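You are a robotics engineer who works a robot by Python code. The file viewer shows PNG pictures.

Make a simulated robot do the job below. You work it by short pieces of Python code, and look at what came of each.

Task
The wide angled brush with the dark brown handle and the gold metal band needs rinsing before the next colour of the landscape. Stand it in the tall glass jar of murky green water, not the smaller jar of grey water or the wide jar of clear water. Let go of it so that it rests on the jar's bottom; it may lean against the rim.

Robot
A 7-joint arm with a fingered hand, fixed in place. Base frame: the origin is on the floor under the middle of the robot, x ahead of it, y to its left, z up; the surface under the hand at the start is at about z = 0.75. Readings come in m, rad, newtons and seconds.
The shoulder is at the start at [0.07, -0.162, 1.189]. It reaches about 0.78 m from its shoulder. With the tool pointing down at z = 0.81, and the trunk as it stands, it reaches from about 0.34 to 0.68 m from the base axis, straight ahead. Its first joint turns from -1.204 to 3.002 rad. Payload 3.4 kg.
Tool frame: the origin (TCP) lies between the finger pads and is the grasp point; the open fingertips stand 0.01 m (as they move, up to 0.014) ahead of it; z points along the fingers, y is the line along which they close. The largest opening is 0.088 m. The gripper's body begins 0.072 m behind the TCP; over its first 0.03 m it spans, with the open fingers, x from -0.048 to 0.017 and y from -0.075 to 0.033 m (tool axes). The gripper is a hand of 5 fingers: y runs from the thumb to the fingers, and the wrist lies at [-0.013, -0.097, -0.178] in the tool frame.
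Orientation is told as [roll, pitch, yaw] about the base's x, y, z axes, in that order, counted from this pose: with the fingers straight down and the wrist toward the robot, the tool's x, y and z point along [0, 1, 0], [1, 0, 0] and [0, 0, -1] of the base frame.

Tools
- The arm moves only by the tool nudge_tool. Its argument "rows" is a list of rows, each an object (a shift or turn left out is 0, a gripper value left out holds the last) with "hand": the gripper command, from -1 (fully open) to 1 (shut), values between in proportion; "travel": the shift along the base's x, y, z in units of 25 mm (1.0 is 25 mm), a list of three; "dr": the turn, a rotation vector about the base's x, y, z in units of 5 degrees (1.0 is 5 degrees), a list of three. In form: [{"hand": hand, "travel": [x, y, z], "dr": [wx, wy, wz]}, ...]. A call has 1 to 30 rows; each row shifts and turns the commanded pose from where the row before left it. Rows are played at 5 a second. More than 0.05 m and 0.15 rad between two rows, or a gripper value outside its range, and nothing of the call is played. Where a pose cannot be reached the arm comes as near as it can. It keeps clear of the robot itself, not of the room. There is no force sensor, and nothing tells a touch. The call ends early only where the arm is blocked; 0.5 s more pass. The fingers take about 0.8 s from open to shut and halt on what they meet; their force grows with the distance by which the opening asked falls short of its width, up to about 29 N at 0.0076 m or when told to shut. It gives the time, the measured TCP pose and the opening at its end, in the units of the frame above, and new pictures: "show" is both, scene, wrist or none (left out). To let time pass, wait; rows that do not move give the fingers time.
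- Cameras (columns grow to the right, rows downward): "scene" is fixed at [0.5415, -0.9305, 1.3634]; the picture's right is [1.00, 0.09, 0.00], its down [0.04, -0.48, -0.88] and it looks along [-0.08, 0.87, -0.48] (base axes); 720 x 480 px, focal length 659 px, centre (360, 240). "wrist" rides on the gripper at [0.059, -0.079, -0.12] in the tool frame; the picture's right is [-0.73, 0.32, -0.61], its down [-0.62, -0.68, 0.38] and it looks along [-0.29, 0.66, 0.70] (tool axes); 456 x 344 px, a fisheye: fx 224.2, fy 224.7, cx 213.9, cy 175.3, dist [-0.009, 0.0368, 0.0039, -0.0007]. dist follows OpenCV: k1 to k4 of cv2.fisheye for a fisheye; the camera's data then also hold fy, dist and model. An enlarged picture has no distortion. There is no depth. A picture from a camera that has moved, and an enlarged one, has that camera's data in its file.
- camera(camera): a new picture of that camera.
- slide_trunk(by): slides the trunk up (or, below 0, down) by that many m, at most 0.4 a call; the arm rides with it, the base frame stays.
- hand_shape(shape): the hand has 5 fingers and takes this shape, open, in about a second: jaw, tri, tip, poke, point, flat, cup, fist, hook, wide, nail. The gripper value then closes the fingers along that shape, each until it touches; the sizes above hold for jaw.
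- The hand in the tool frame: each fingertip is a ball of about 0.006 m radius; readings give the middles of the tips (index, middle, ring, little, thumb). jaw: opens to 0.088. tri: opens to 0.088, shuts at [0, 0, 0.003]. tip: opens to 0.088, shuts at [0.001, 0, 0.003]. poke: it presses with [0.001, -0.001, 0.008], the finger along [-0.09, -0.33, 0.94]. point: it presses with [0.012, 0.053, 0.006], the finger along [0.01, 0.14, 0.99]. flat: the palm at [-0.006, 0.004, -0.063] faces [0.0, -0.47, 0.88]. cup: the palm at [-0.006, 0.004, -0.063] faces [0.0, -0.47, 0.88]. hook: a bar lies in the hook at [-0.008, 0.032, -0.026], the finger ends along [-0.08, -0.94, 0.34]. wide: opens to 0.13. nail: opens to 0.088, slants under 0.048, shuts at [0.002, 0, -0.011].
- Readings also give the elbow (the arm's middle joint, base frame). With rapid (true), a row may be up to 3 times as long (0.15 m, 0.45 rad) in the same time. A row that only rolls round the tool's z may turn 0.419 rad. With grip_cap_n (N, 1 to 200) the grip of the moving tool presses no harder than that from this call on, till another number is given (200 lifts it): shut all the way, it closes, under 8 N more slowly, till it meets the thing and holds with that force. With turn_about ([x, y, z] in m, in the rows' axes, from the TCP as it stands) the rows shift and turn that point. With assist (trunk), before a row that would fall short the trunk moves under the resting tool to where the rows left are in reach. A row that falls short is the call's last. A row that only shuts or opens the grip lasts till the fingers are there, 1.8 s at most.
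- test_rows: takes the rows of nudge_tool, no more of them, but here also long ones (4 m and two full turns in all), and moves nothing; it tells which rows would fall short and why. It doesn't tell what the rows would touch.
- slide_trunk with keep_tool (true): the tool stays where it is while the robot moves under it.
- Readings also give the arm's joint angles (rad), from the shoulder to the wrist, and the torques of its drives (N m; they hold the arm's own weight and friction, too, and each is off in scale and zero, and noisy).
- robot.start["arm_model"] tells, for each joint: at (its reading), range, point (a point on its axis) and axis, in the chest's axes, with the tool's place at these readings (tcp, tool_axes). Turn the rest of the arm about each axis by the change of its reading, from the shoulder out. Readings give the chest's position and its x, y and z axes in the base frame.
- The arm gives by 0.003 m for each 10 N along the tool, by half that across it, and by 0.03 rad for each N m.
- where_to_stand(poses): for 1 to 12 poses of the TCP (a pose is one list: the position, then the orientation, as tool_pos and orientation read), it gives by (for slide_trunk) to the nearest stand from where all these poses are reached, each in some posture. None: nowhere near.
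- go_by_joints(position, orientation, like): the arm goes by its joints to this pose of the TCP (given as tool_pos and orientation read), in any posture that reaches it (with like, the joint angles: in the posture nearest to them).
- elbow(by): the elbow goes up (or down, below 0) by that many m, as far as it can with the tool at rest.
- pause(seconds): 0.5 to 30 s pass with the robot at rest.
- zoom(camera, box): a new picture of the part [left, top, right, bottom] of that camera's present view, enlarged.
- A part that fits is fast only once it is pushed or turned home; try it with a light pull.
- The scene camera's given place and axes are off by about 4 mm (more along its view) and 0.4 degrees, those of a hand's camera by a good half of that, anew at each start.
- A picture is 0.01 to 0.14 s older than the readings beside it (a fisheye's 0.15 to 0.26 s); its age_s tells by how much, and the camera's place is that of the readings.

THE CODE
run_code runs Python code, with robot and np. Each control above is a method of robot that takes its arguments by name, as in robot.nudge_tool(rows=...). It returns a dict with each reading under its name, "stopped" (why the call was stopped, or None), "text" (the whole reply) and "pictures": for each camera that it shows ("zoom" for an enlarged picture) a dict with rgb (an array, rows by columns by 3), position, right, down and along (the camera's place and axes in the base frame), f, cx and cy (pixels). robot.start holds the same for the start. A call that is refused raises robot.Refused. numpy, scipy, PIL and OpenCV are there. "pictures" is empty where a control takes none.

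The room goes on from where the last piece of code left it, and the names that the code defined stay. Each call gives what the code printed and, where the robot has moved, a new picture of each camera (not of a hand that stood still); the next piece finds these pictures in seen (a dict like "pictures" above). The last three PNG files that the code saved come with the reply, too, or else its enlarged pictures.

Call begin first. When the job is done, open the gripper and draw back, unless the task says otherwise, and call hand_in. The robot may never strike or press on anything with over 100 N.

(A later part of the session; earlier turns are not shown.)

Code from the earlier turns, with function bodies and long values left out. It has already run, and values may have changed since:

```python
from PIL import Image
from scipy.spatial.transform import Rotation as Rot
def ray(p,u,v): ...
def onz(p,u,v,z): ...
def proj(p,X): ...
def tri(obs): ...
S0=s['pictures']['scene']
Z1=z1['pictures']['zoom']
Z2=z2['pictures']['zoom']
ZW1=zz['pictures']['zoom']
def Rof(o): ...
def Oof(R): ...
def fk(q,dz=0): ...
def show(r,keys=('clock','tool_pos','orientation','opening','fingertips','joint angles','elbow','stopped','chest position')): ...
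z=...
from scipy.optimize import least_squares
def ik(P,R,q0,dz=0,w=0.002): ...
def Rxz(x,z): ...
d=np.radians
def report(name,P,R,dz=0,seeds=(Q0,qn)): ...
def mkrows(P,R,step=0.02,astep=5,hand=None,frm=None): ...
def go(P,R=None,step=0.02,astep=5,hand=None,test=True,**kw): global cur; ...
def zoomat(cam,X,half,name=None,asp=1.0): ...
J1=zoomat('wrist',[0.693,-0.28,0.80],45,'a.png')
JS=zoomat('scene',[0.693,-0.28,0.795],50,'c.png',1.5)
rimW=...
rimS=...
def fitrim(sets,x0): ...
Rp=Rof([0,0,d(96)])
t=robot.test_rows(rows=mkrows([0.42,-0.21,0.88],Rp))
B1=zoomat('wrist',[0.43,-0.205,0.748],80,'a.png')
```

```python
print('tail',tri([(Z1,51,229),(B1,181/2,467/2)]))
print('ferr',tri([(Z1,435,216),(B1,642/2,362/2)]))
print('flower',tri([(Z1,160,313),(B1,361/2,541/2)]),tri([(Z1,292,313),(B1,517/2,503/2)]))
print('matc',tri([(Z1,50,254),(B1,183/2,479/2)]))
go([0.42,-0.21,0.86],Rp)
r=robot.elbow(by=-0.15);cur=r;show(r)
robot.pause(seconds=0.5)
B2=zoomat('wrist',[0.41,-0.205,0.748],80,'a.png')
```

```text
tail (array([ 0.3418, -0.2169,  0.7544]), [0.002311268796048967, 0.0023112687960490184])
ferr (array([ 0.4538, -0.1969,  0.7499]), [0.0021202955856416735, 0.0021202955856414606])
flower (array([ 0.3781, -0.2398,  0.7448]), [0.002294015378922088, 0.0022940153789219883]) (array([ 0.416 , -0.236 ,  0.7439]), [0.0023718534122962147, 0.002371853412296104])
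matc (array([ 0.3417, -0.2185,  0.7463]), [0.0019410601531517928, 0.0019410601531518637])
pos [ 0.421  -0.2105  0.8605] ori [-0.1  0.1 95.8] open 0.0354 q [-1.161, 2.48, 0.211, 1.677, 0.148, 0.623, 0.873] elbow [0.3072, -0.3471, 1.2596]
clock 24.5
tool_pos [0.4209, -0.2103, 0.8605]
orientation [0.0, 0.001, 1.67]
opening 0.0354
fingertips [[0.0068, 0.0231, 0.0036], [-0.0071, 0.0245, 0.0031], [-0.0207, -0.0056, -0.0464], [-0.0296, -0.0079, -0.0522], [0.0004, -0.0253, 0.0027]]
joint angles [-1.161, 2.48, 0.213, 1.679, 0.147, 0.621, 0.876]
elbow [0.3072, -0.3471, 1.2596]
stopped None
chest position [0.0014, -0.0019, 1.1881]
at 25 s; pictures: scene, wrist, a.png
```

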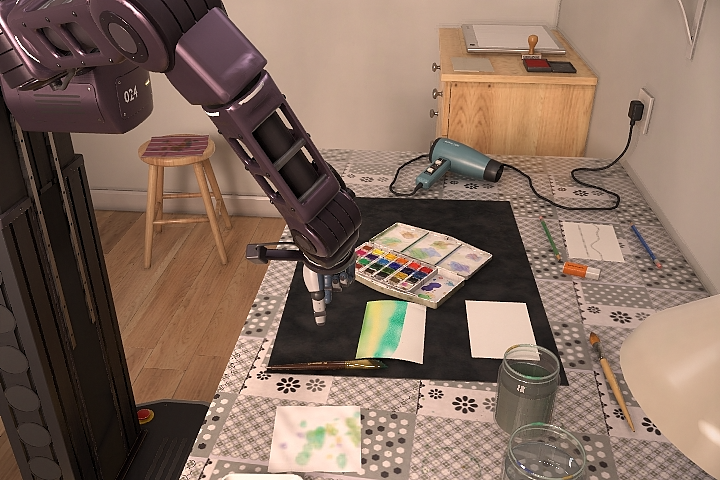

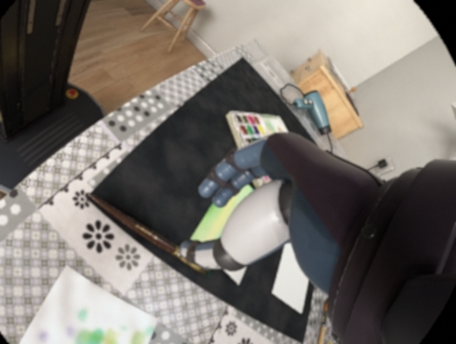

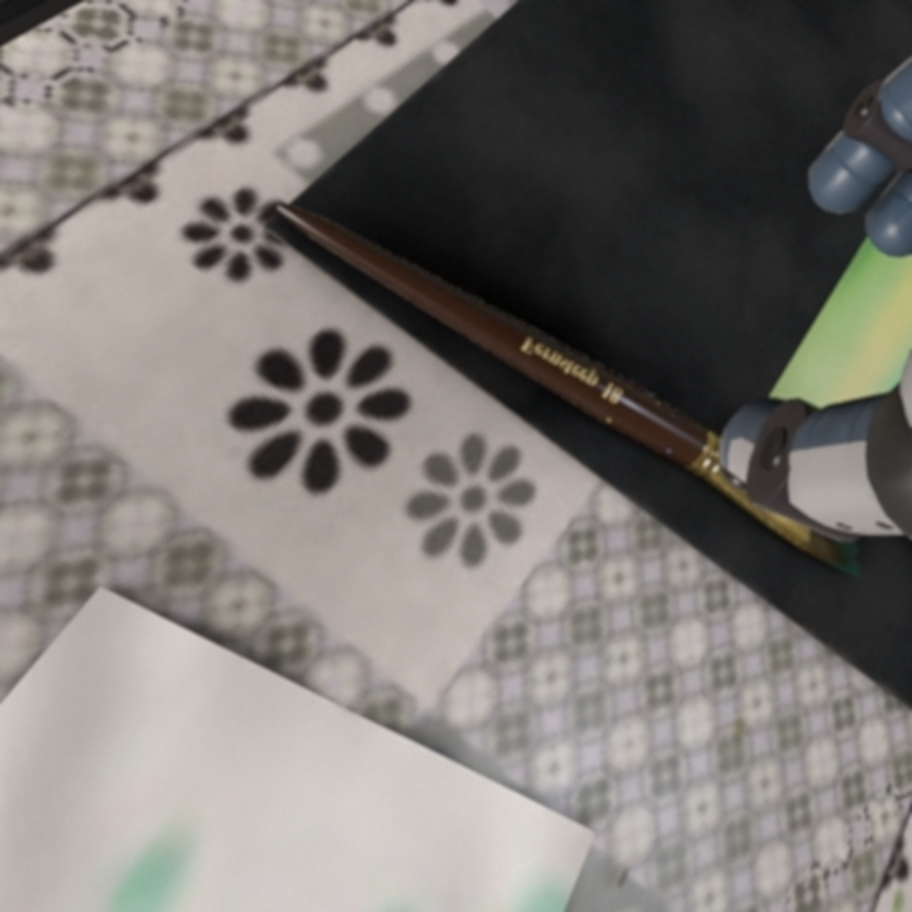

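```python
print('tail',tri([(Z1,51,229),(B1,181/2,467/2),(B2,279/2,206/2)]),tri([(B1,181/2,467/2),(B2,279/2,206/2)]))
print('ferr',tri([(Z1,435,216),(B1,642/2,362/2),(B2,700/2,450/2)]))
print('flower',tri([(B1,361/2,541/2),(B2,323/2,409/2)]),tri([(B1,517/2,503/2),(B2,473/2,498/2)]))
print('tip',tri([(Z1,638,224),(B1,800/2,346/2),(B2,860/2,574/2)]))
Ph=np.array([0.42,-0.21,0.92])
qa,e=ik(Ph,Rp,np.array(cur['joint angles']));print(qa,e)
qb,e=ik(Ph,Rp,np.array([0.75,1.0,-1.31,1.53,-1.27,0.94,1.65]));print(qb,e)
for t in np.linspace(0,1,9):
    p,R,pts=fk(qa+(qb-qa)*t);print(round(t,2),p,pts[3],pts[5])
```

```text
tail (array([ 0.341 , -0.2169,  0.7544]), [0.003039974635454157, 0.0016119731436282198, 0.001510780011175221]) (array([ 0.3399, -0.2182,  0.7582]), [0.00016277620137461482, 0.00016277620137449445])
ferr (array([ 0.4536, -0.1966,  0.7495]), [0.002386768267622542, 0.0018810630547544415, 0.0006212566635498475])
flower (array([ 0.376 , -0.2406,  0.7454]), [0.00017623939517292148, 0.00017623939517291456]) (array([ 0.413 , -0.2374,  0.7484]), [0.0002049168071355737, 0.00020491680713553525])
tip (array([ 0.514 , -0.1936,  0.7477]), [0.0026892162230540547, 0.0020331018308744875, 0.0008139251913704957])
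[-0.9618  2.4952  0.1331  1.7556  0.137   0.6978  0.9464] 5.596469193456381e-06
[ 1.0554  1.1232 -1.2017  1.7557 -1.2049  1.2321  1.9419] 1.4353155778815436e-05
0.0 [ 0.42 -0.21  0.92] [ 0.2901 -0.3447  1.3079] [ 0.4427 -0.305   1.0979]
0.12 [ 0.4132 -0.2901  0.9618] [ 0.2286 -0.3878  1.3298] [ 0.414  -0.3793  1.1441]
0.25 [ 0.3875 -0.3443  0.981 ] [ 0.1678 -0.423   1.3243] [ 0.3738 -0.435   1.1621]
0.38 [ 0.3598 -0.3695  0.9765] [ 0.1191 -0.4491  1.2946] [ 0.339  -0.4683  1.1526]
0.5 [ 0.3431 -0.3666  0.9562] [ 0.0916 -0.4653  1.2487] [ 0.3229 -0.4774  1.1251]
0.62 [ 0.3432 -0.3409  0.9319] [ 0.09   -0.4712  1.1974] [ 0.3312 -0.4626  1.0939]
0.75 [ 0.3591 -0.3002  0.9143] [ 0.1138 -0.4667  1.1525] [ 0.3608 -0.426   1.0736]
0.88 [ 0.3861 -0.2539  0.9095] [ 0.1575 -0.4523  1.1244] [ 0.4023 -0.3717  1.0739]
1.0 [ 0.42 -0.21  0.92] [ 0.2121 -0.4288  1.12  ] [ 0.4426 -0.3051  1.0979]
at 25 s; pictures: none, as the robot has not moved
```

```python
go(Ph,Rp)
r=robot.go_by_joints(position=Ph.tolist(),orientation=[0,0,float(d(96))],like=qb.tolist());cur=r;show(r)
```

```text
pos [ 0.4194 -0.2097  0.9201] ori [ 0.   0.1 96.2] open 0.0354 q [-0.974, 2.426, 0.216, 1.77, -0.028, 0.681, 1.084] elbow [0.2858, -0.3596, 1.2984]
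clock 29.8
tool_pos [0.4206, -0.2106, 0.9201]
orientation [0.007, 0.002, 1.674]
opening 0.0354
fingertips [[0.0068, 0.0231, 0.0036], [-0.0071, 0.0245, 0.0031], [-0.0207, -0.0056, -0.0464], [-0.0296, -0.0079, -0.0522], [0.0004, -0.0253, 0.0027]]
joint angles [1.045, 1.119, -1.183, 1.763, -1.216, 1.243, 1.962]
elbow [0.2144, -0.4275, 1.1181]
stopped None
chest position [-0.0001, -0.0016, 1.1876]
at 30 s; pictures: scene, wrist
```

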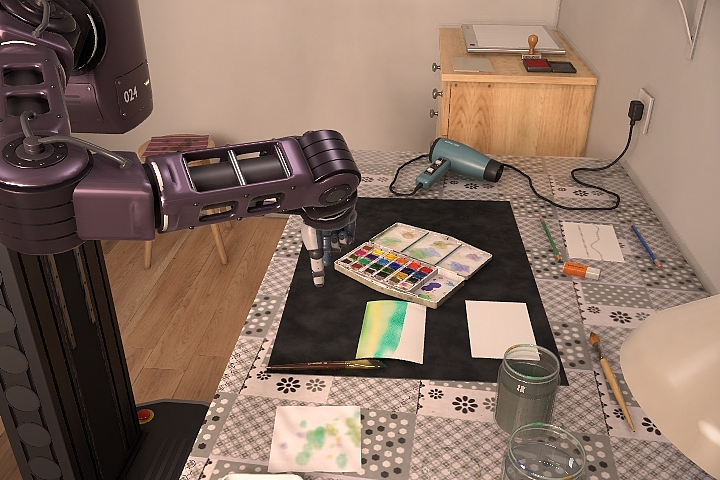

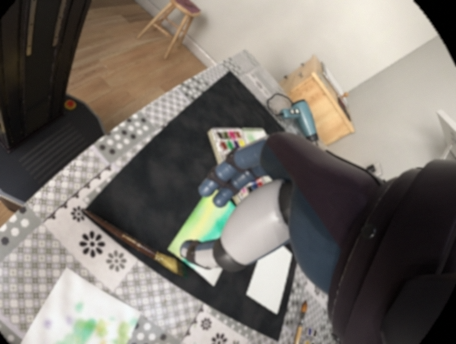

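```python
ZT=z['pictures']['zoom']
T0=np.array([0.3183,-0.4463,1.1307]);RT=Rof([0.003,0.001,-0.002])
def intool(p,u,v,xt):
    o,dd=ray(p,u,v);o=RT.T@(o-T0);dd=RT.T@dd
    return o+dd*(xt-o[0])/dd[0]
for n,uv,xt in [('little PIP',(322,290),-0.044),('little MCP',(328,178),-0.04),('little DIP',(275,270),-0.04),('ring PIP',(370,300),-0.029),('middle DIP',(397,350),-0.014),('middle PIP',(437,292),-0.014),('little tip',(270,222),-0.031)]:
    print(n,intool(ZT,*uv,xt))
for zz_ in (0.748,0.752,0.756):
    print(zz_,[onz(B2,u/2,v/2,zz_) for u,v in [(279,206),(700,450)]],[onz(Z1,u,v,zz_) for u,v in [(51,229),(435,216)]])
Rp=Rof([0,0,d(99)])
go([0.376,-0.211,0.80],Rp,hand=0.35)
robot.pause(seconds=0.5)
B3=zoomat('wrist',[0.385,-0.21,0.76],80,'a.png')
S3=zoomat('scene',[0.385,-0.21,0.78],50,'b.png',1.5)
```

```text
little PIP [-0.044   0.016  -0.0413]
little MCP [-0.04    0.0215 -0.0729]
little DIP [-0.04    0.0014 -0.0452]
ring PIP [-0.029   0.0229 -0.0322]
middle DIP [-0.014   0.0221 -0.0093]
middle PIP [-0.014   0.0372 -0.0289]
little tip [-0.031  -0.0018 -0.0559]
0.748 [array([ 0.3387, -0.2147,  0.748 ]), array([ 0.4534, -0.196 ,  0.748 ])] [array([ 0.342 , -0.2088,  0.748 ]), array([ 0.4552, -0.1928,  0.748 ])]
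0.752 [array([ 0.3392, -0.216 ,  0.752 ]), array([ 0.452 , -0.1977,  0.752 ])] [array([ 0.3433, -0.2135,  0.752 ]), array([ 0.4557, -0.1976,  0.752 ])]
0.756 [array([ 0.3397, -0.2174,  0.756 ]), array([ 0.4505, -0.1994,  0.756 ])] [array([ 0.3445, -0.2182,  0.756 ]), array([ 0.4563, -0.2023,  0.756 ])]
pos [ 0.3758 -0.2099  0.8006] ori [-0.1 -0.3 99.1] open 0.0285 q [0.78, 1.1, -1.264, 1.717, -1.297, 1.009, 1.733] elbow [0.1943, -0.427, 1.076]
at 32 s; pictures: scene, wrist, a.png, b.png
```

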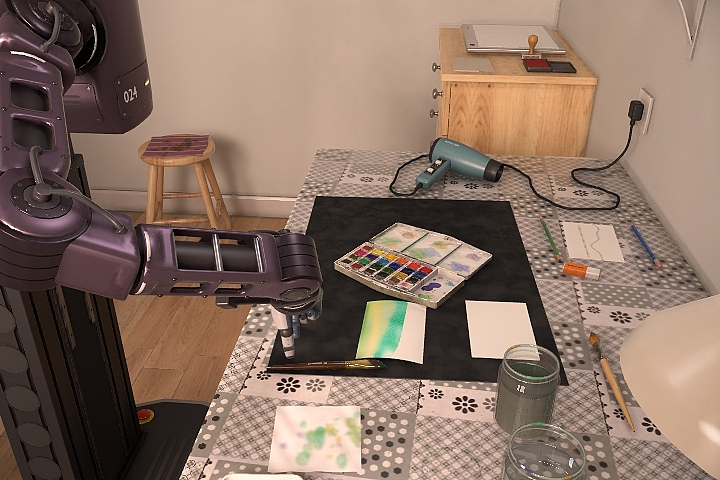

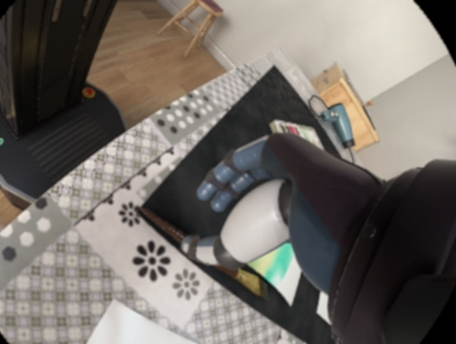

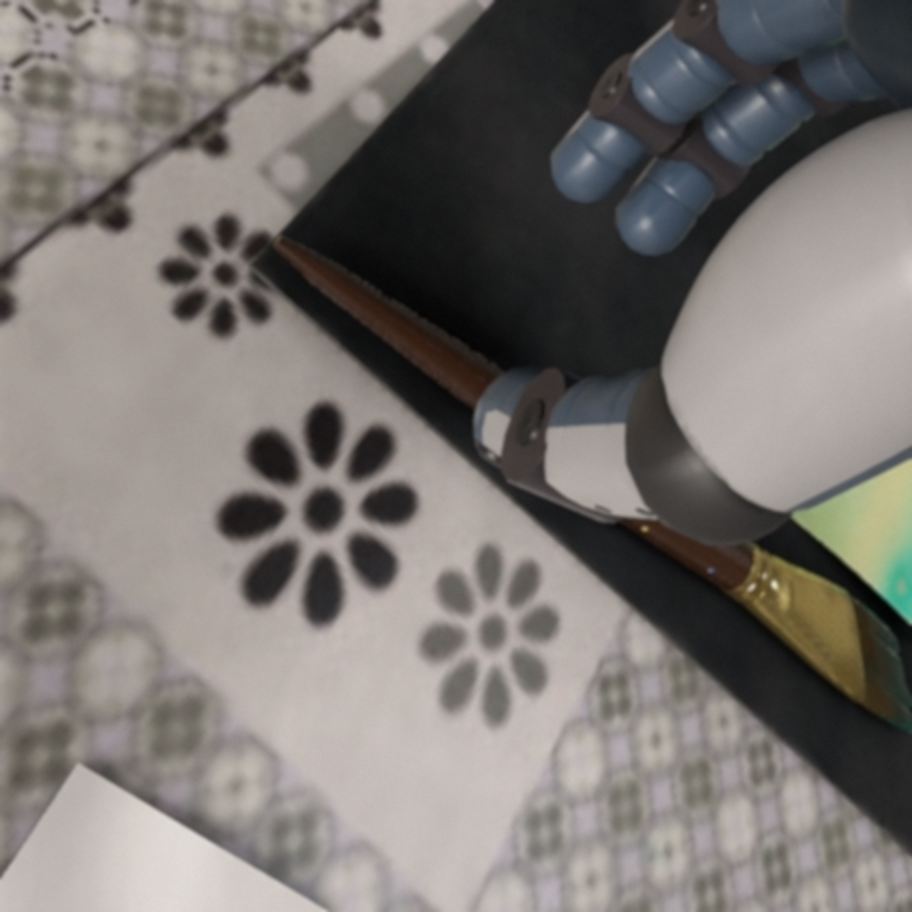

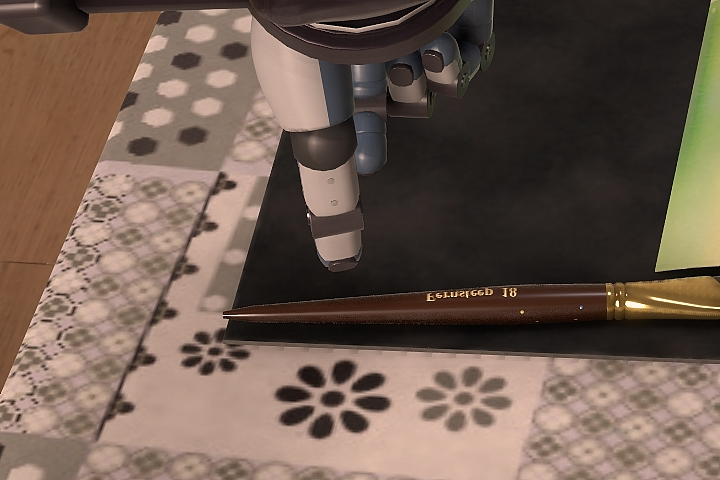

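```python
def adj(p,c):
    # c: 6-vector in camera axes (shift, rotation)
    M=np.array([p['right'],p['down'],p['along']]).T
    U,_,Vt=np.linalg.svd(M);M=U@Vt
    q=dict(p);q['position']=np.array(p['position'])+M@c[:3]
    M2=M@Rot.from_rotvec(c[3:]).as_matrix()
    q['right'],q['down'],q['along']=M2.T
    return q
def isscene(p): return np.allclose(p['position'],S0['position'],atol=1e-3)
h=lambda p,u,v:(p,u/2,v/2)
feats={
 'tail':[(Z1,51,229),h(B1,181,467),h(B2,279,206),h(B3,275,239),(S3,223,315)],
 'ferr':[(Z1,435,216),h(B1,642,362),h(B2,700,450),h(B3,741,567),(S3,608,301)],
 'tip':[(Z1,638,224),h(B1,800,346),h(B2,860,574)],
 'T_f1':[(Z1,160,313),h(B1,361,541),h(B2,323,409),h(B3,323,509),(S3,333,398)],
 'T_f2':[(Z1,292,313),h(B1,517,503),h(B2,473,498),h(B3,491,632),(S3,464,398)],
 'T_f0':[(Z1,42,265),h(B1,169,500),h(B2,241,233),h(B3,225,274),(S3,214,352)],
 'T_f3':[(JS,68,303),(Z2,66,279),(ZW1,100,295)],
 'T_f4':[h(J1,763,211),(ZW1,219,210)],
 'matc':[(JS,569,212),h(J1,313,152),(ZW1,137,212)],
 'green':[(JS,395,175),h(J1,735,538)],
 'yellow':[(JS,300,31),h(J1,423,320)],
}
Tc=np.array(cur['tool_pos']);Rc=Rof(cur['orientation']);ft=np.array(cur['fingertips'])
known=[(Tc+Rc@ft[0],h(B3,586,168)),(Tc+Rc@ft[1],h(B3,651,220)),(Tc+Rc@ft[1],(S3,370,158))]
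for X,(p,u,v) in known: print(proj(p,X),u,v)
def bundle(feats,known):
    names=list(feats);X0=np.array([tri(feats[n])[0] for n in names])
    wp=[]
    for n in names:
        for p,u,v in feats[n]:
            if not isscene(p) and not any(np.allclose(p['position'],w) for w in wp): wp.append(p['position'])
    def f(x):
        cs,cw,zt=x[:6],x[6:12],x[12];pe=x[13:13+6*len(wp)].reshape(-1,6);X=x[13+6*len(wp):].reshape(-1,3)
        res=[cs/np.array([.004,.004,.006,.007,.007,.007]),cw/np.array([.0025]*3+[.0045]*3),(pe/np.array([.0005]*3+[.002]*3)).ravel()]
        def err(p,u,v,P,own=False):
            if isscene(p): q=adj(p,cs)
            else:
                k=[i for i,w in enumerate(wp) if np.allclose(p['position'],w)][0]
                q=adj(p,cw+(0 if own else pe[k]))
            o,dd=ray(q,u,v);e=(P-o)-dd*((P-o)@dd);return e
        for n,P in zip(names,X):
            for p,u,v in feats[n]: res.append(err(p,u,v,P)/(0.0005 if n[0]=='T' else 0.001))
            if n[0]=='T': res.append([(P[2]-zt)/0.0003])
        for P,(p,u,v) in known: res.append(err(p,u,v,P,True)/0.001)
        return np.concatenate(res)
    so=least_squares(f,np.r_[np.zeros(12),0.745,np.zeros(6*len(wp)),X0.ravel()])
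    x=so.x
    return x[:6],x[6:12],x[12],dict(zip(names,x[13+6*len(wp):].reshape(-1,3))),so.cost
cs,cw,zt,PTS,cost=bundle(feats,known)
print(cs,cw,zt,cost)
for k,v in PTS.items():print(k,v)
fix=lambda p:adj(p,cs if isscene(p) else cw)
print(fitrim([(fix(J1),rimW),(fix(JS),rimS)],[0.69,-0.28,0.84,0.03]))
```

```text
[295.5093  80.9645] 293.0 84.0
[330.1664 108.8941] 325.5 110.0
[352.2343 146.5423] 370 158
[-0.0024 -0.0019  0.0032 -0.0003 -0.0031  0.0017] [ 0.0004 -0.0027 -0.0008 -0.0041  0.0041  0.0044] 0.747658109739394 117.66054403977105
tail [ 0.3388 -0.2153  0.7563]
ferr [ 0.4506 -0.1975  0.755 ]
tip [ 0.5102 -0.195   0.7536]
T_f1 [ 0.3753 -0.239   0.7477]
T_f2 [ 0.4129 -0.2356  0.7477]
T_f0 [ 0.337  -0.2216  0.7477]
T_f3 [ 0.6151 -0.2565  0.7475]
T_f4 [ 0.8717 -0.2707  0.7477]
matc [ 0.762  -0.2058  0.7485]
green [ 0.6858 -0.3139  0.8498]
yellow [ 0.669  -0.2597  0.8503]
(array([ 0.6877, -0.2827,  0.8482,  0.0314]), np.float64(0.0008516373642757508))
at 32 s; pictures: none, as the robot has not moved
```

```python
go([0.3755,-0.2095,0.768],Rp,step=0.008,hand=0.45)
cur=robot.pause(seconds=0.5);show(cur);print(cur['joint torques'])
B4=zoomat('wrist',[0.376,-0.21,0.76],50,'a.png')
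S4=zoomat('scene',[0.385,-0.21,0.765],40,'b.png',1.5)
```

```text
pos [ 0.3744 -0.2098  0.7665] ori [-0.1  0.1 99.2] open 0.0257 q [0.737, 1.049, -1.279, 1.632, -1.309, 0.972, 1.672] elbow [0.1953, -0.4137, 1.0622]
clock 34.0
tool_pos [0.3742, -0.2098, 0.7666]
orientation [-0.001, 0.002, 1.732]
opening 0.0257
fingertips [[0.0079, 0.0176, 0.0034], [-0.0073, 0.0179, 0.0027], [-0.0203, -0.0058, -0.0458], [-0.0319, -0.0069, -0.0523], [0.0003, -0.019, 0.0019]]
joint angles [0.737, 1.049, -1.279, 1.632, -1.311, 0.972, 1.674]
elbow [0.1953, -0.4137, 1.0622]
stopped None
chest position [-0.0004, -0.0017, 1.1876]
[7.77, 5.81, 4.48, 1.74, 0.37, 0.02, 0.03]
at 34 s; pictures: scene, wrist, a.png, b.png
```

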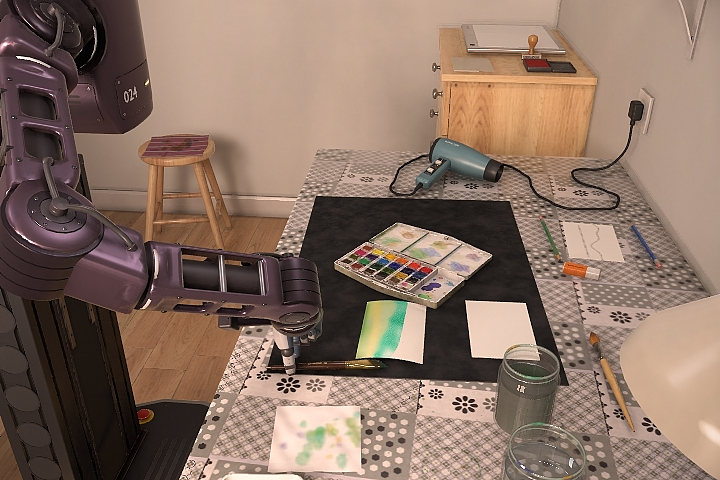

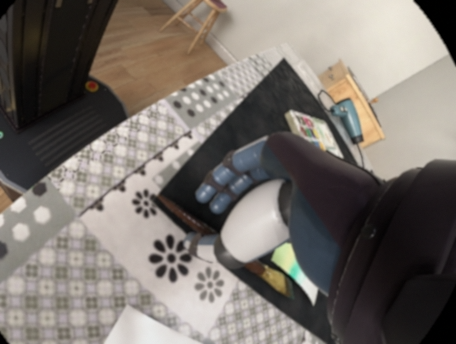

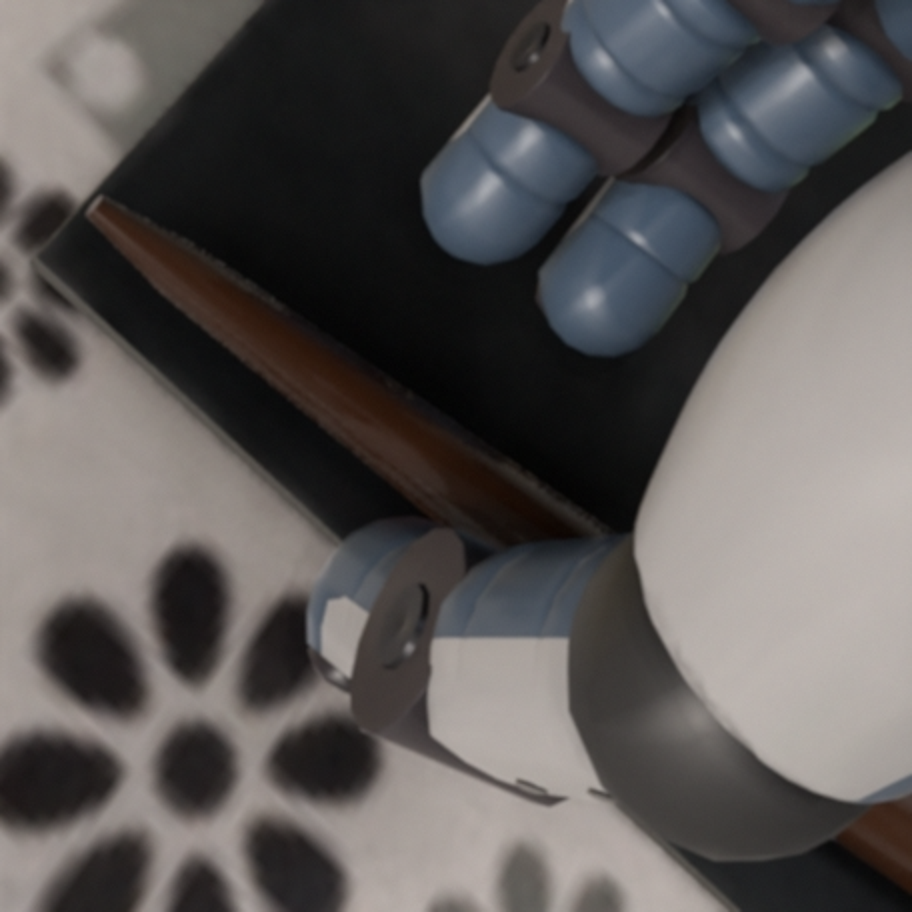

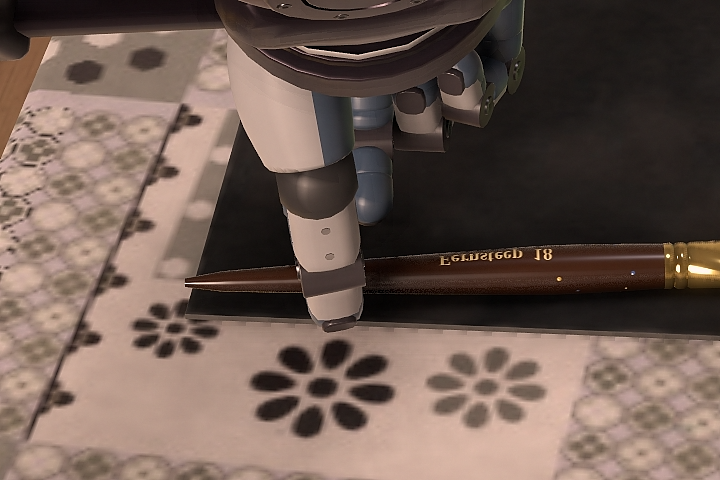

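```python
def step(dp,n=1,wait=2,**kw):
    global cur
    rows=[{'travel':(np.array(dp)/n/0.025).tolist()} for _ in range(n)]+[{} for _ in range(wait)]
    rows=[r if r else {'travel':[0,0,0]} for r in rows]
    cur=robot.nudge_tool(rows=rows,**kw)
    print(np.array(cur['tool_pos']),np.degrees(cur['orientation']).round(2),cur['joint torques'],np.array(cur['fingertips'])[[0,1,4]].round(4).tolist(),cur['stopped'])
    return cur
step([0.001,0.0003,-0.002]);step([0,0,-0.002]);step([0,0,-0.0015]);step([0,0,-0.001])
B5=zoomat('wrist',[0.376,-0.21,0.76],50,'a.png')
S5=zoomat('scene',[0.385,-0.21,0.765],40,'b.png',1.5)
```

```text
[ 0.3754 -0.2105  0.7648] [-0.17  0.11 99.24] [7.38, 5.76, 4.14, 2.31, 0.31, -0.09, 0.05] [[0.0079, 0.0176, 0.0034], [-0.0073, 0.0179, 0.0027], [0.0003, -0.019, 0.0019]] None
[ 0.376  -0.2106  0.7621] [-0.17  0.11 99.24] [7.39, 5.07, 4.5, 2.0, 0.38, 0.01, 0.05] [[0.0079, 0.0176, 0.0034], [-0.0073, 0.0179, 0.0027], [0.0003, -0.019, 0.0019]] None
[ 0.3755 -0.2105  0.7624] [-0.06  0.11 99.24] [7.47, 5.26, 4.16, 2.02, 0.38, -0.03, 0.05] [[0.0079, 0.0176, 0.0034], [-0.0073, 0.0179, 0.0027], [0.0003, -0.019, 0.0019]] None
[ 0.3762 -0.2102  0.7615] [-0.17  0.11 99.24] [6.55, 4.63, 4.17, 1.26, 0.15, -0.16, -0.09] [[0.0077, 0.0167, 0.0033], [-0.0073, 0.0179, 0.0027], [0.0003, -0.019, 0.0019]] None
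at 38 s; pictures: scene, wrist, a.png, b.png
```

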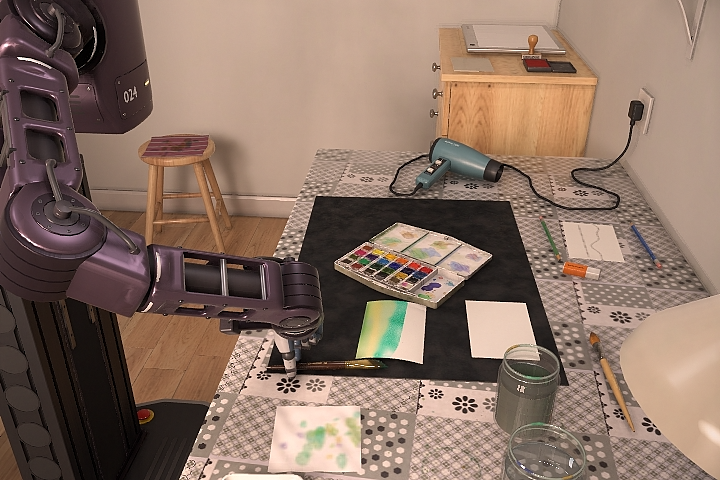

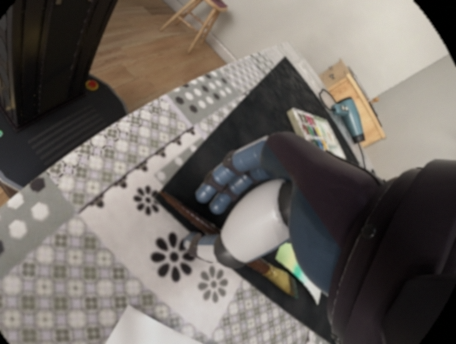

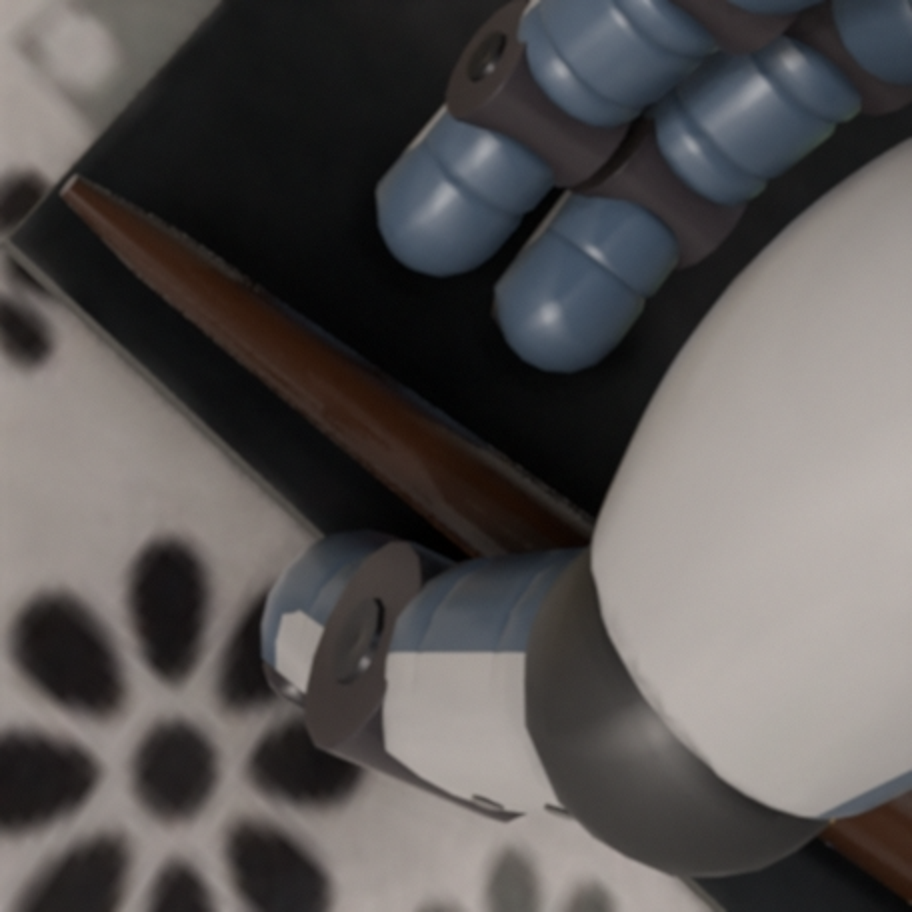

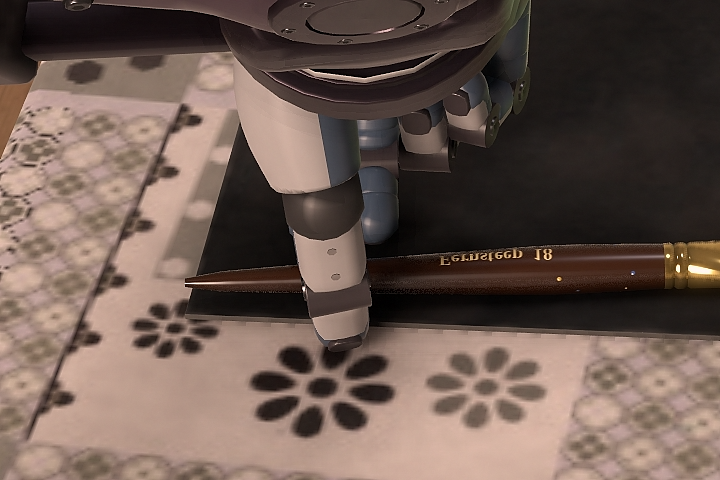

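```python
def T_(X): return Rof(cur['orientation']).T@(np.array(X)-np.array(cur['tool_pos']))
for zb in (0.757,0.759):
    print([T_(onz(fix(B5),u/2,v/2,zb)) for u,v in [(70,185),(250,325),(400,437),(520,525)]])
print(T_(onz(fix(B5),437/2,212/2,0.758)),T_(onz(fix(B5),557/2,310/2,0.758)))
```

```text
[array([0.0375, 0.0004, 0.0044]), array([0.0194, 0.    , 0.0044]), array([0.0035, 0.    , 0.0045]), array([-0.01  ,  0.0001,  0.0045])]
[array([ 0.0378, -0.0008,  0.0024]), array([ 0.0201, -0.0012,  0.0024]), array([ 0.0044, -0.0012,  0.0025]), array([-0.0088, -0.0011,  0.0025])]
[0.0094 0.0196 0.0034] [-0.0052  0.0194  0.0035]
at 38 s; pictures: none, as the robot has not moved
```

```python
step([0,0,0.0007])
cur=robot.nudge_tool(rows=[{'hand':0.6},{'hand':0.7},{'hand':0.8},{'hand':1.0},{'hand':1.0},{'hand':1.0}],grip_cap_n=9)
show(cur);print(cur['joint torques'])
B6=zoomat('wrist',[0.376,-0.21,0.76],50,'a.png')
S6=zoomat('scene',[0.42,-0.21,0.765],50,'b.png',1.5)
```

```text
[ 0.3757 -0.2088  0.7606] [-0.06  0.11 99.24] [7.32, 5.1, 4.28, 1.39, 0.23, -0.21, -0.04] [[0.007, 0.018, 0.0043], [-0.0078, 0.0189, 0.0042], [0.0003, -0.019, 0.0019]] None
clock 40.5
tool_pos [0.3761, -0.2087, 0.7603]
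orientation [-0.003, 0.002, 1.732]
opening 0.0101
fingertips [[0.0071, 0.0065, 0.0026], [-0.0061, 0.0083, 0.002], [-0.0212, -0.0044, -0.0531], [-0.0309, -0.0057, -0.0572], [0.0006, -0.0059, -0.0005]]
joint angles [0.73, 1.035, -1.281, 1.611, -1.311, 0.969, 1.66]
elbow [0.1971, -0.4119, 1.0591]
stopped None
chest position [0.001, -0.0027, 1.1878]
[6.87, 5.44, 3.95, 1.11, 0.11, 0.0, -0.04]
at 41 s; pictures: scene, wrist, a.png, b.png
```

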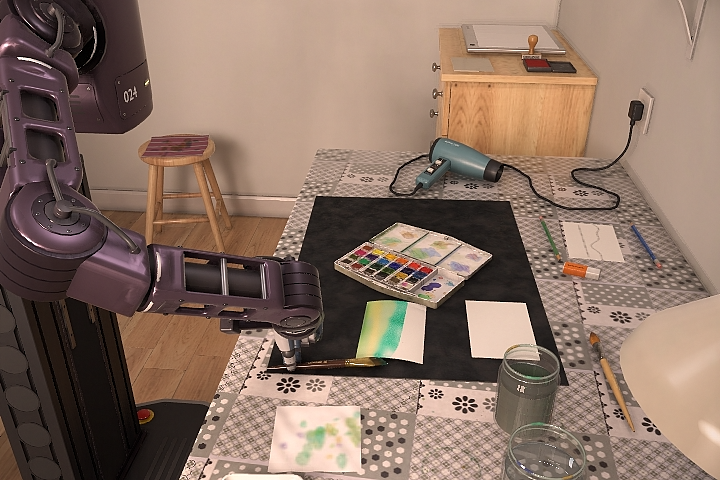

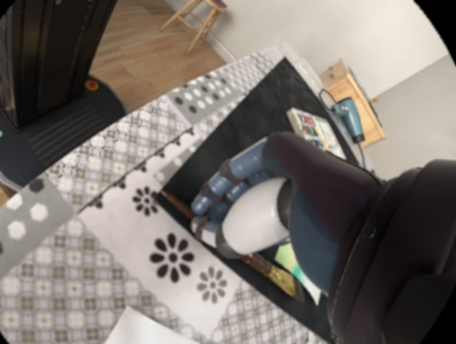

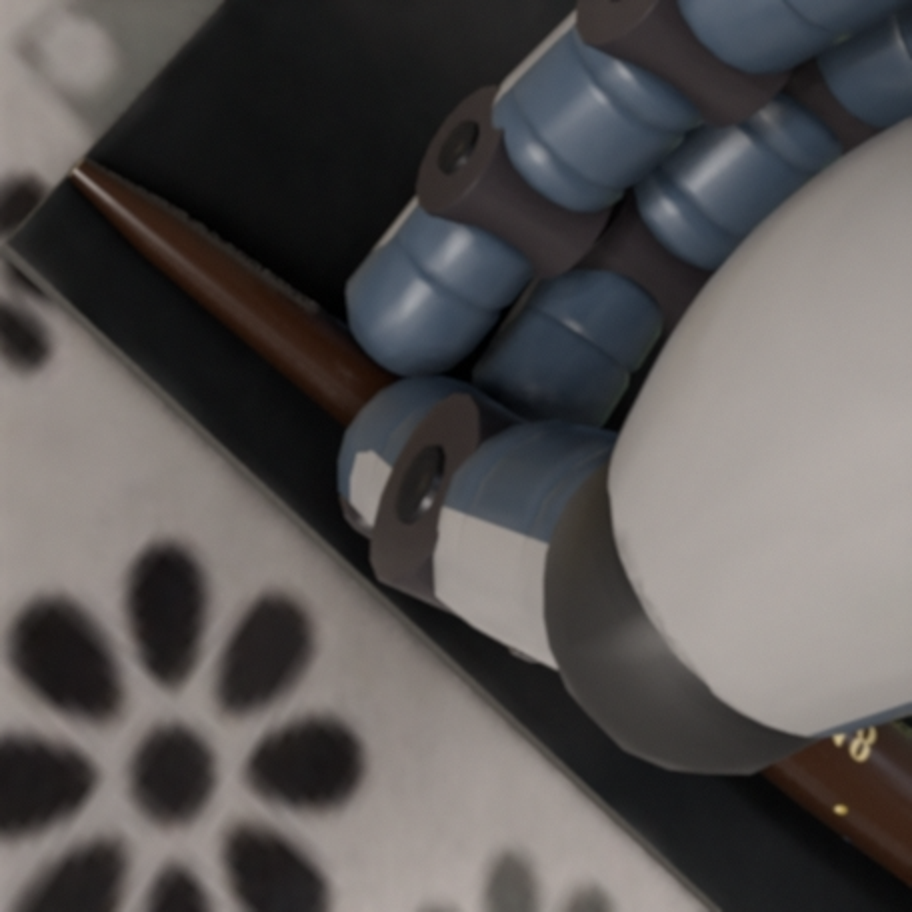

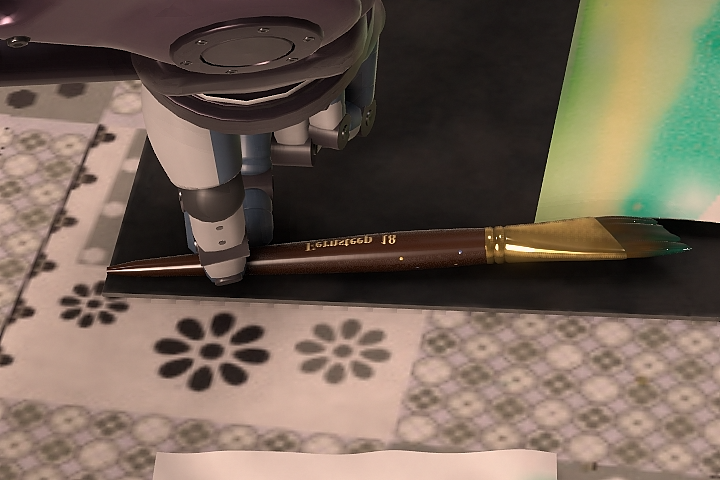

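```python
W6=seen['wrist']
B6b=zoomat('wrist',[0.47,-0.195,0.76],50,'a.png')
X,e=tri([(fix(S6),107,269),(fix(B6),76/2,169/2)]);print('tail',X,e,T_(X))
print('S6 ferr',[onz(fix(S6),486,245,z_) for z_ in (0.756,0.76,0.764)])
Sz=zoomat('scene',[0.376,-0.21,0.765],20,'b.png',1.5)
```

```text
tail [ 0.339  -0.2116  0.7525] [8.920423285331475e-05, 8.9204232853298e-05] [0.0371 0.0031 0.0076]
S6 ferr [array([ 0.4499, -0.1951,  0.756 ]), array([ 0.4505, -0.1999,  0.76  ]), array([ 0.4511, -0.2047,  0.764 ])]
at 41 s; pictures: a.png, b.png
```

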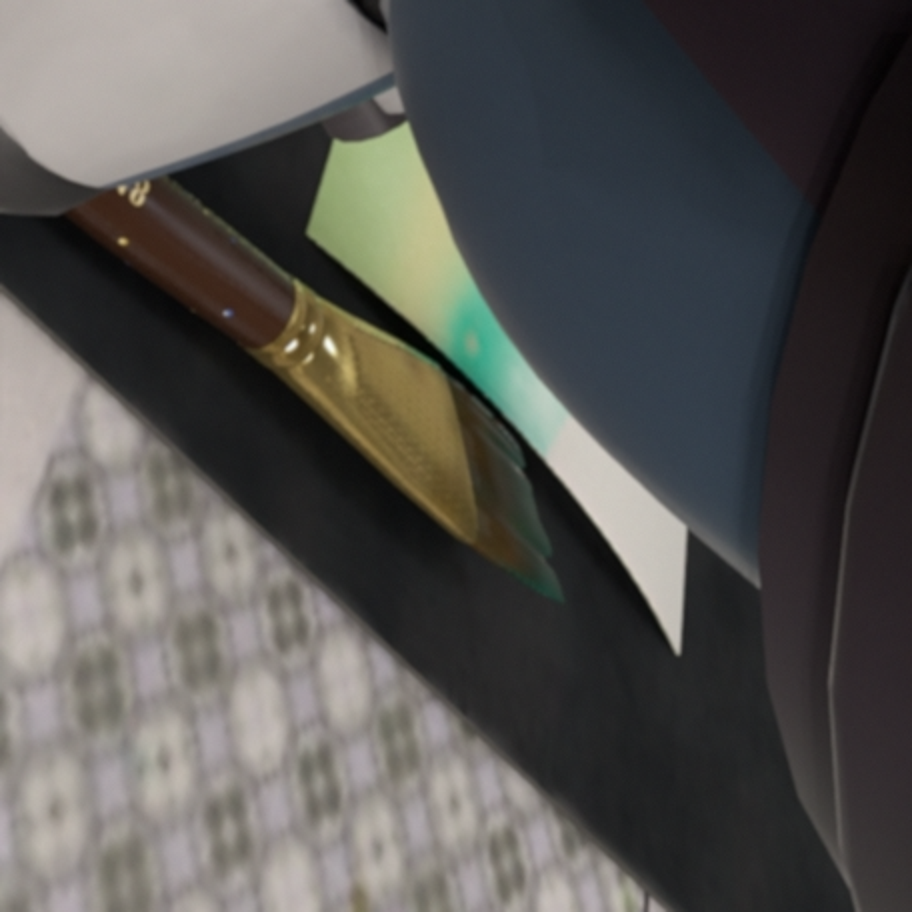

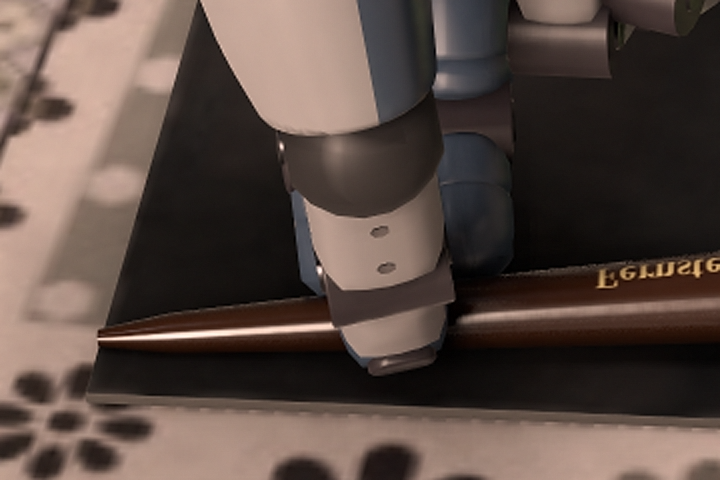

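```python
cur=robot.nudge_tool(rows=[{'hand':0.8},{'hand':0.7},{'hand':0.6},{'hand':0.5},{'hand':0.5},{'hand':0.5}])
show(cur,('opening','fingertips'))
step([0,0,0.008],2)
Rg=Rp@Rot.from_euler('x',-7,degrees=True).as_matrix()
go([0.3885,-0.2065,0.768],Rg,step=0.005,astep=2.5)
cur=robot.pause(seconds=0.5);show(cur)
B7=zoomat('wrist',[0.39,-0.21,0.76],80,'a.png')
S7=zoomat('scene',[0.42,-0.21,0.765],50,'b.png',1.5)
```

```text
opening 0.0233
fingertips [[0.0079, 0.0177, 0.0028], [-0.0075, 0.0174, 0.0031], [-0.0212, -0.0065, -0.0462], [-0.0303, -0.0071, -0.0522], [-0.0006, -0.0172, 0.0022]]
[ 0.3758 -0.21    0.7681] [-0.06  0.11 99.24] [7.94, 5.36, 4.45, 1.75, 0.39, -0.08, 0.0] [[0.0078, 0.0169, 0.0038], [-0.0075, 0.0174, 0.0031], [-0.0006, -0.0172, 0.0022]] None
pos [ 0.3881 -0.2054  0.7696] ori [-0.6 -7.  98.6] open 0.022 q [0.707, 1.007, -1.216, 1.501, -1.14, 1.026, 1.503] elbow [0.1994, -0.4093, 1.0531]
clock 45.4
tool_pos [0.3883, -0.2053, 0.7692]
orientation [-0.01, -0.121, 1.721]
opening 0.022
fingertips [[0.0078, 0.0169, 0.0038], [-0.0075, 0.0174, 0.0031], [-0.0203, -0.0065, -0.0465], [-0.0303, -0.0071, -0.0522], [-0.0006, -0.0172, 0.0022]]
joint angles [0.707, 1.007, -1.218, 1.499, -1.141, 1.026, 1.503]
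elbow [0.1975, -0.4083, 1.0527]
stopped None
chest position [0.0013, -0.0029, 1.1878]
at 45 s; pictures: scene, wrist, a.png, b.png
```

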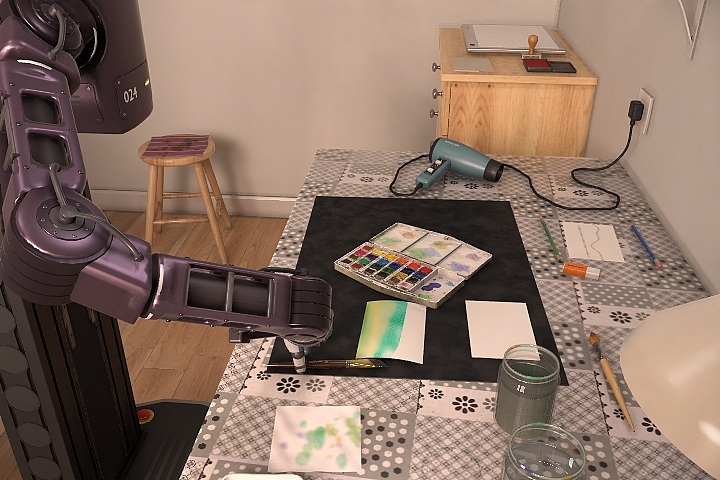

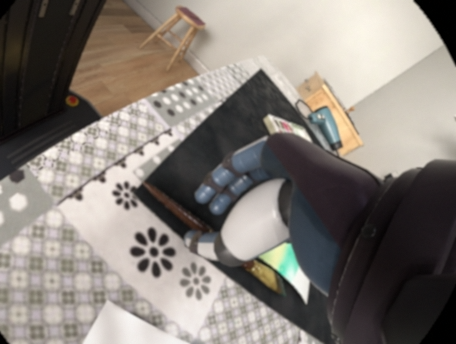

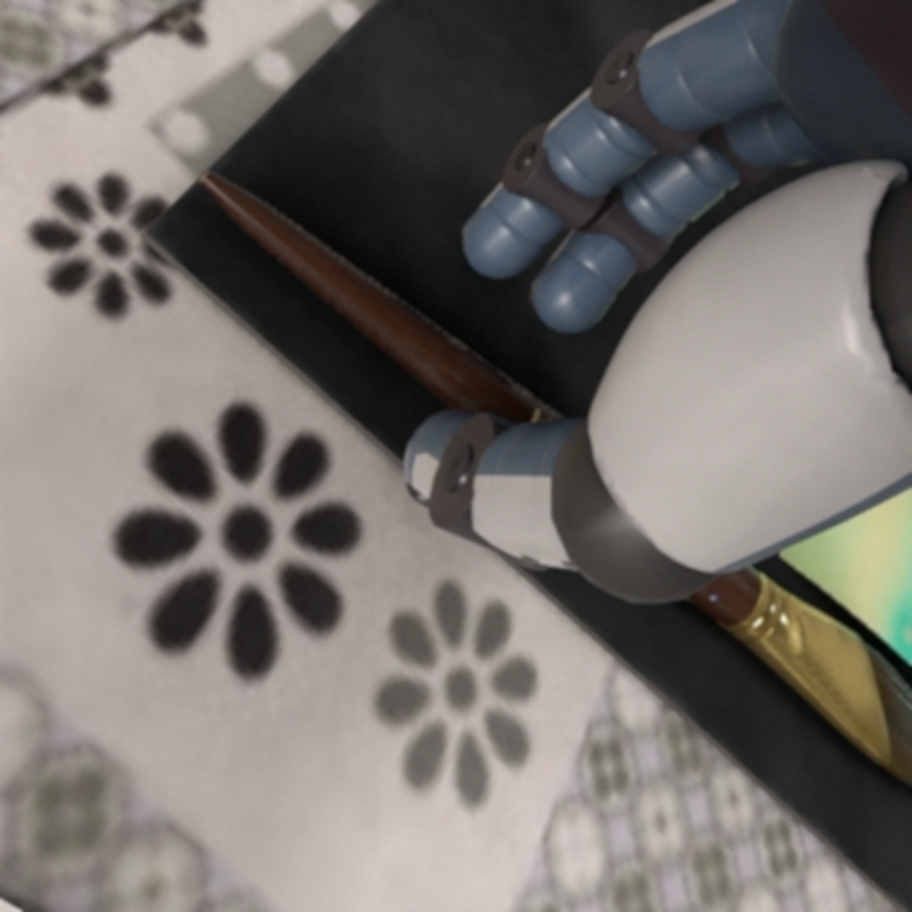

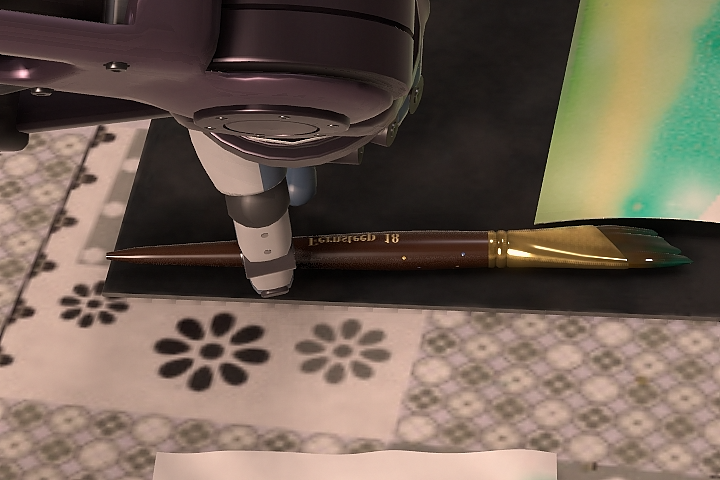

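```python
Xt,e=tri([(fix(S7),107,256),(fix(B7),205/2,176/2)]);print('tail',Xt,e,T_(Xt))
Xf,e=tri([(fix(S7),489,249),(fix(B7),742/2,598/2)]);print('ferr',Xf,e,T_(Xf))
print([onz(fix(B7),u/2,v/2,0.757) for u,v in [(205,176),(330,282),(470,388),(742,598)]])
print('mat edge',[onz(fix(B7),u/2,v/2,0.751) for u,v in [(146,231),(400,456),(700,730)]])
```

```text
tail [ 0.3392 -0.2098  0.7563] [0.00026380717356797533, 0.0002638071735680092] [0.0494 0.0013 0.0127]
ferr [ 0.4511 -0.1964  0.7561] [0.00039421725469613873, 0.00039421725469617787] [-0.0633 -0.0021  0.0135]
[array([ 0.3394, -0.2101,  0.757 ]), array([ 0.3624, -0.2084,  0.757 ]), array([ 0.3893, -0.2046,  0.757 ]), array([ 0.4506, -0.1966,  0.757 ])]
mat edge [array([ 0.3393, -0.2189,  0.751 ]), array([ 0.3874, -0.2176,  0.751 ]), array([ 0.454 , -0.2169,  0.751 ])]
at 45 s; pictures: none, as the robot has not moved
```

```python
Rg=Rof([0,0,d(97.5)])@Rot.from_euler('x',-7,degrees=True).as_matrix()
go([0.389,-0.2047,0.7655],Rg,step=0.005,astep=2.5,hand=0.56)
step([0,0,-0.0015]);step([0,0,-0.0015]);step([0,0,-0.001]);step([0,0,-0.001])
B8=zoomat('wrist',[0.389,-0.205,0.76],50,'a.png')
S8=zoomat('scene',[0.389,-0.205,0.765],20,'b.png',1.5)
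```

```text
pos [ 0.3883 -0.206   0.7645] ori [ 0.2 -7.  97.8] open 0.02 q [0.703, 0.997, -1.22, 1.482, -1.136, 1.026, 1.506] elbow [0.2013, -0.4067, 1.0488]
[ 0.3898 -0.2045  0.7639] [ 0.23 -6.99 97.92] [7.73, 5.57, 4.35, 1.93, 0.44, 0.09, 0.05] [[0.0067, 0.0159, 0.0026], [-0.0072, 0.0161, 0.0027], [-0.0002, -0.0157, 0.0014]] None
[ 0.3887 -0.205   0.7613] [ 0.23 -6.99 97.92] [7.75, 5.45, 4.37, 2.0, 0.42, 0.06, 0.04] [[0.0067, 0.0159, 0.0026], [-0.0072, 0.0161, 0.0027], [-0.0002, -0.0157, 0.0014]] None
[ 0.3892 -0.2062  0.7628] [ 0.23 -6.99 97.75] [7.8, 5.16, 3.99, 1.8, 0.3, 0.02, 0.03] [[0.0067, 0.0159, 0.0026], [-0.0072, 0.0161, 0.0027], [-0.0002, -0.0157, 0.0014]] None
[ 0.3893 -0.2057  0.763 ] [ 0.23 -6.88 97.75] [6.99, 5.29, 3.83, 1.45, 0.14, -0.13, -0.02] [[0.0067, 0.0159, 0.0026], [-0.0072, 0.0161, 0.0027], [-0.0002, -0.0157, 0.0014]] None
at 49 s; pictures: scene, wrist, a.png, b.png
```

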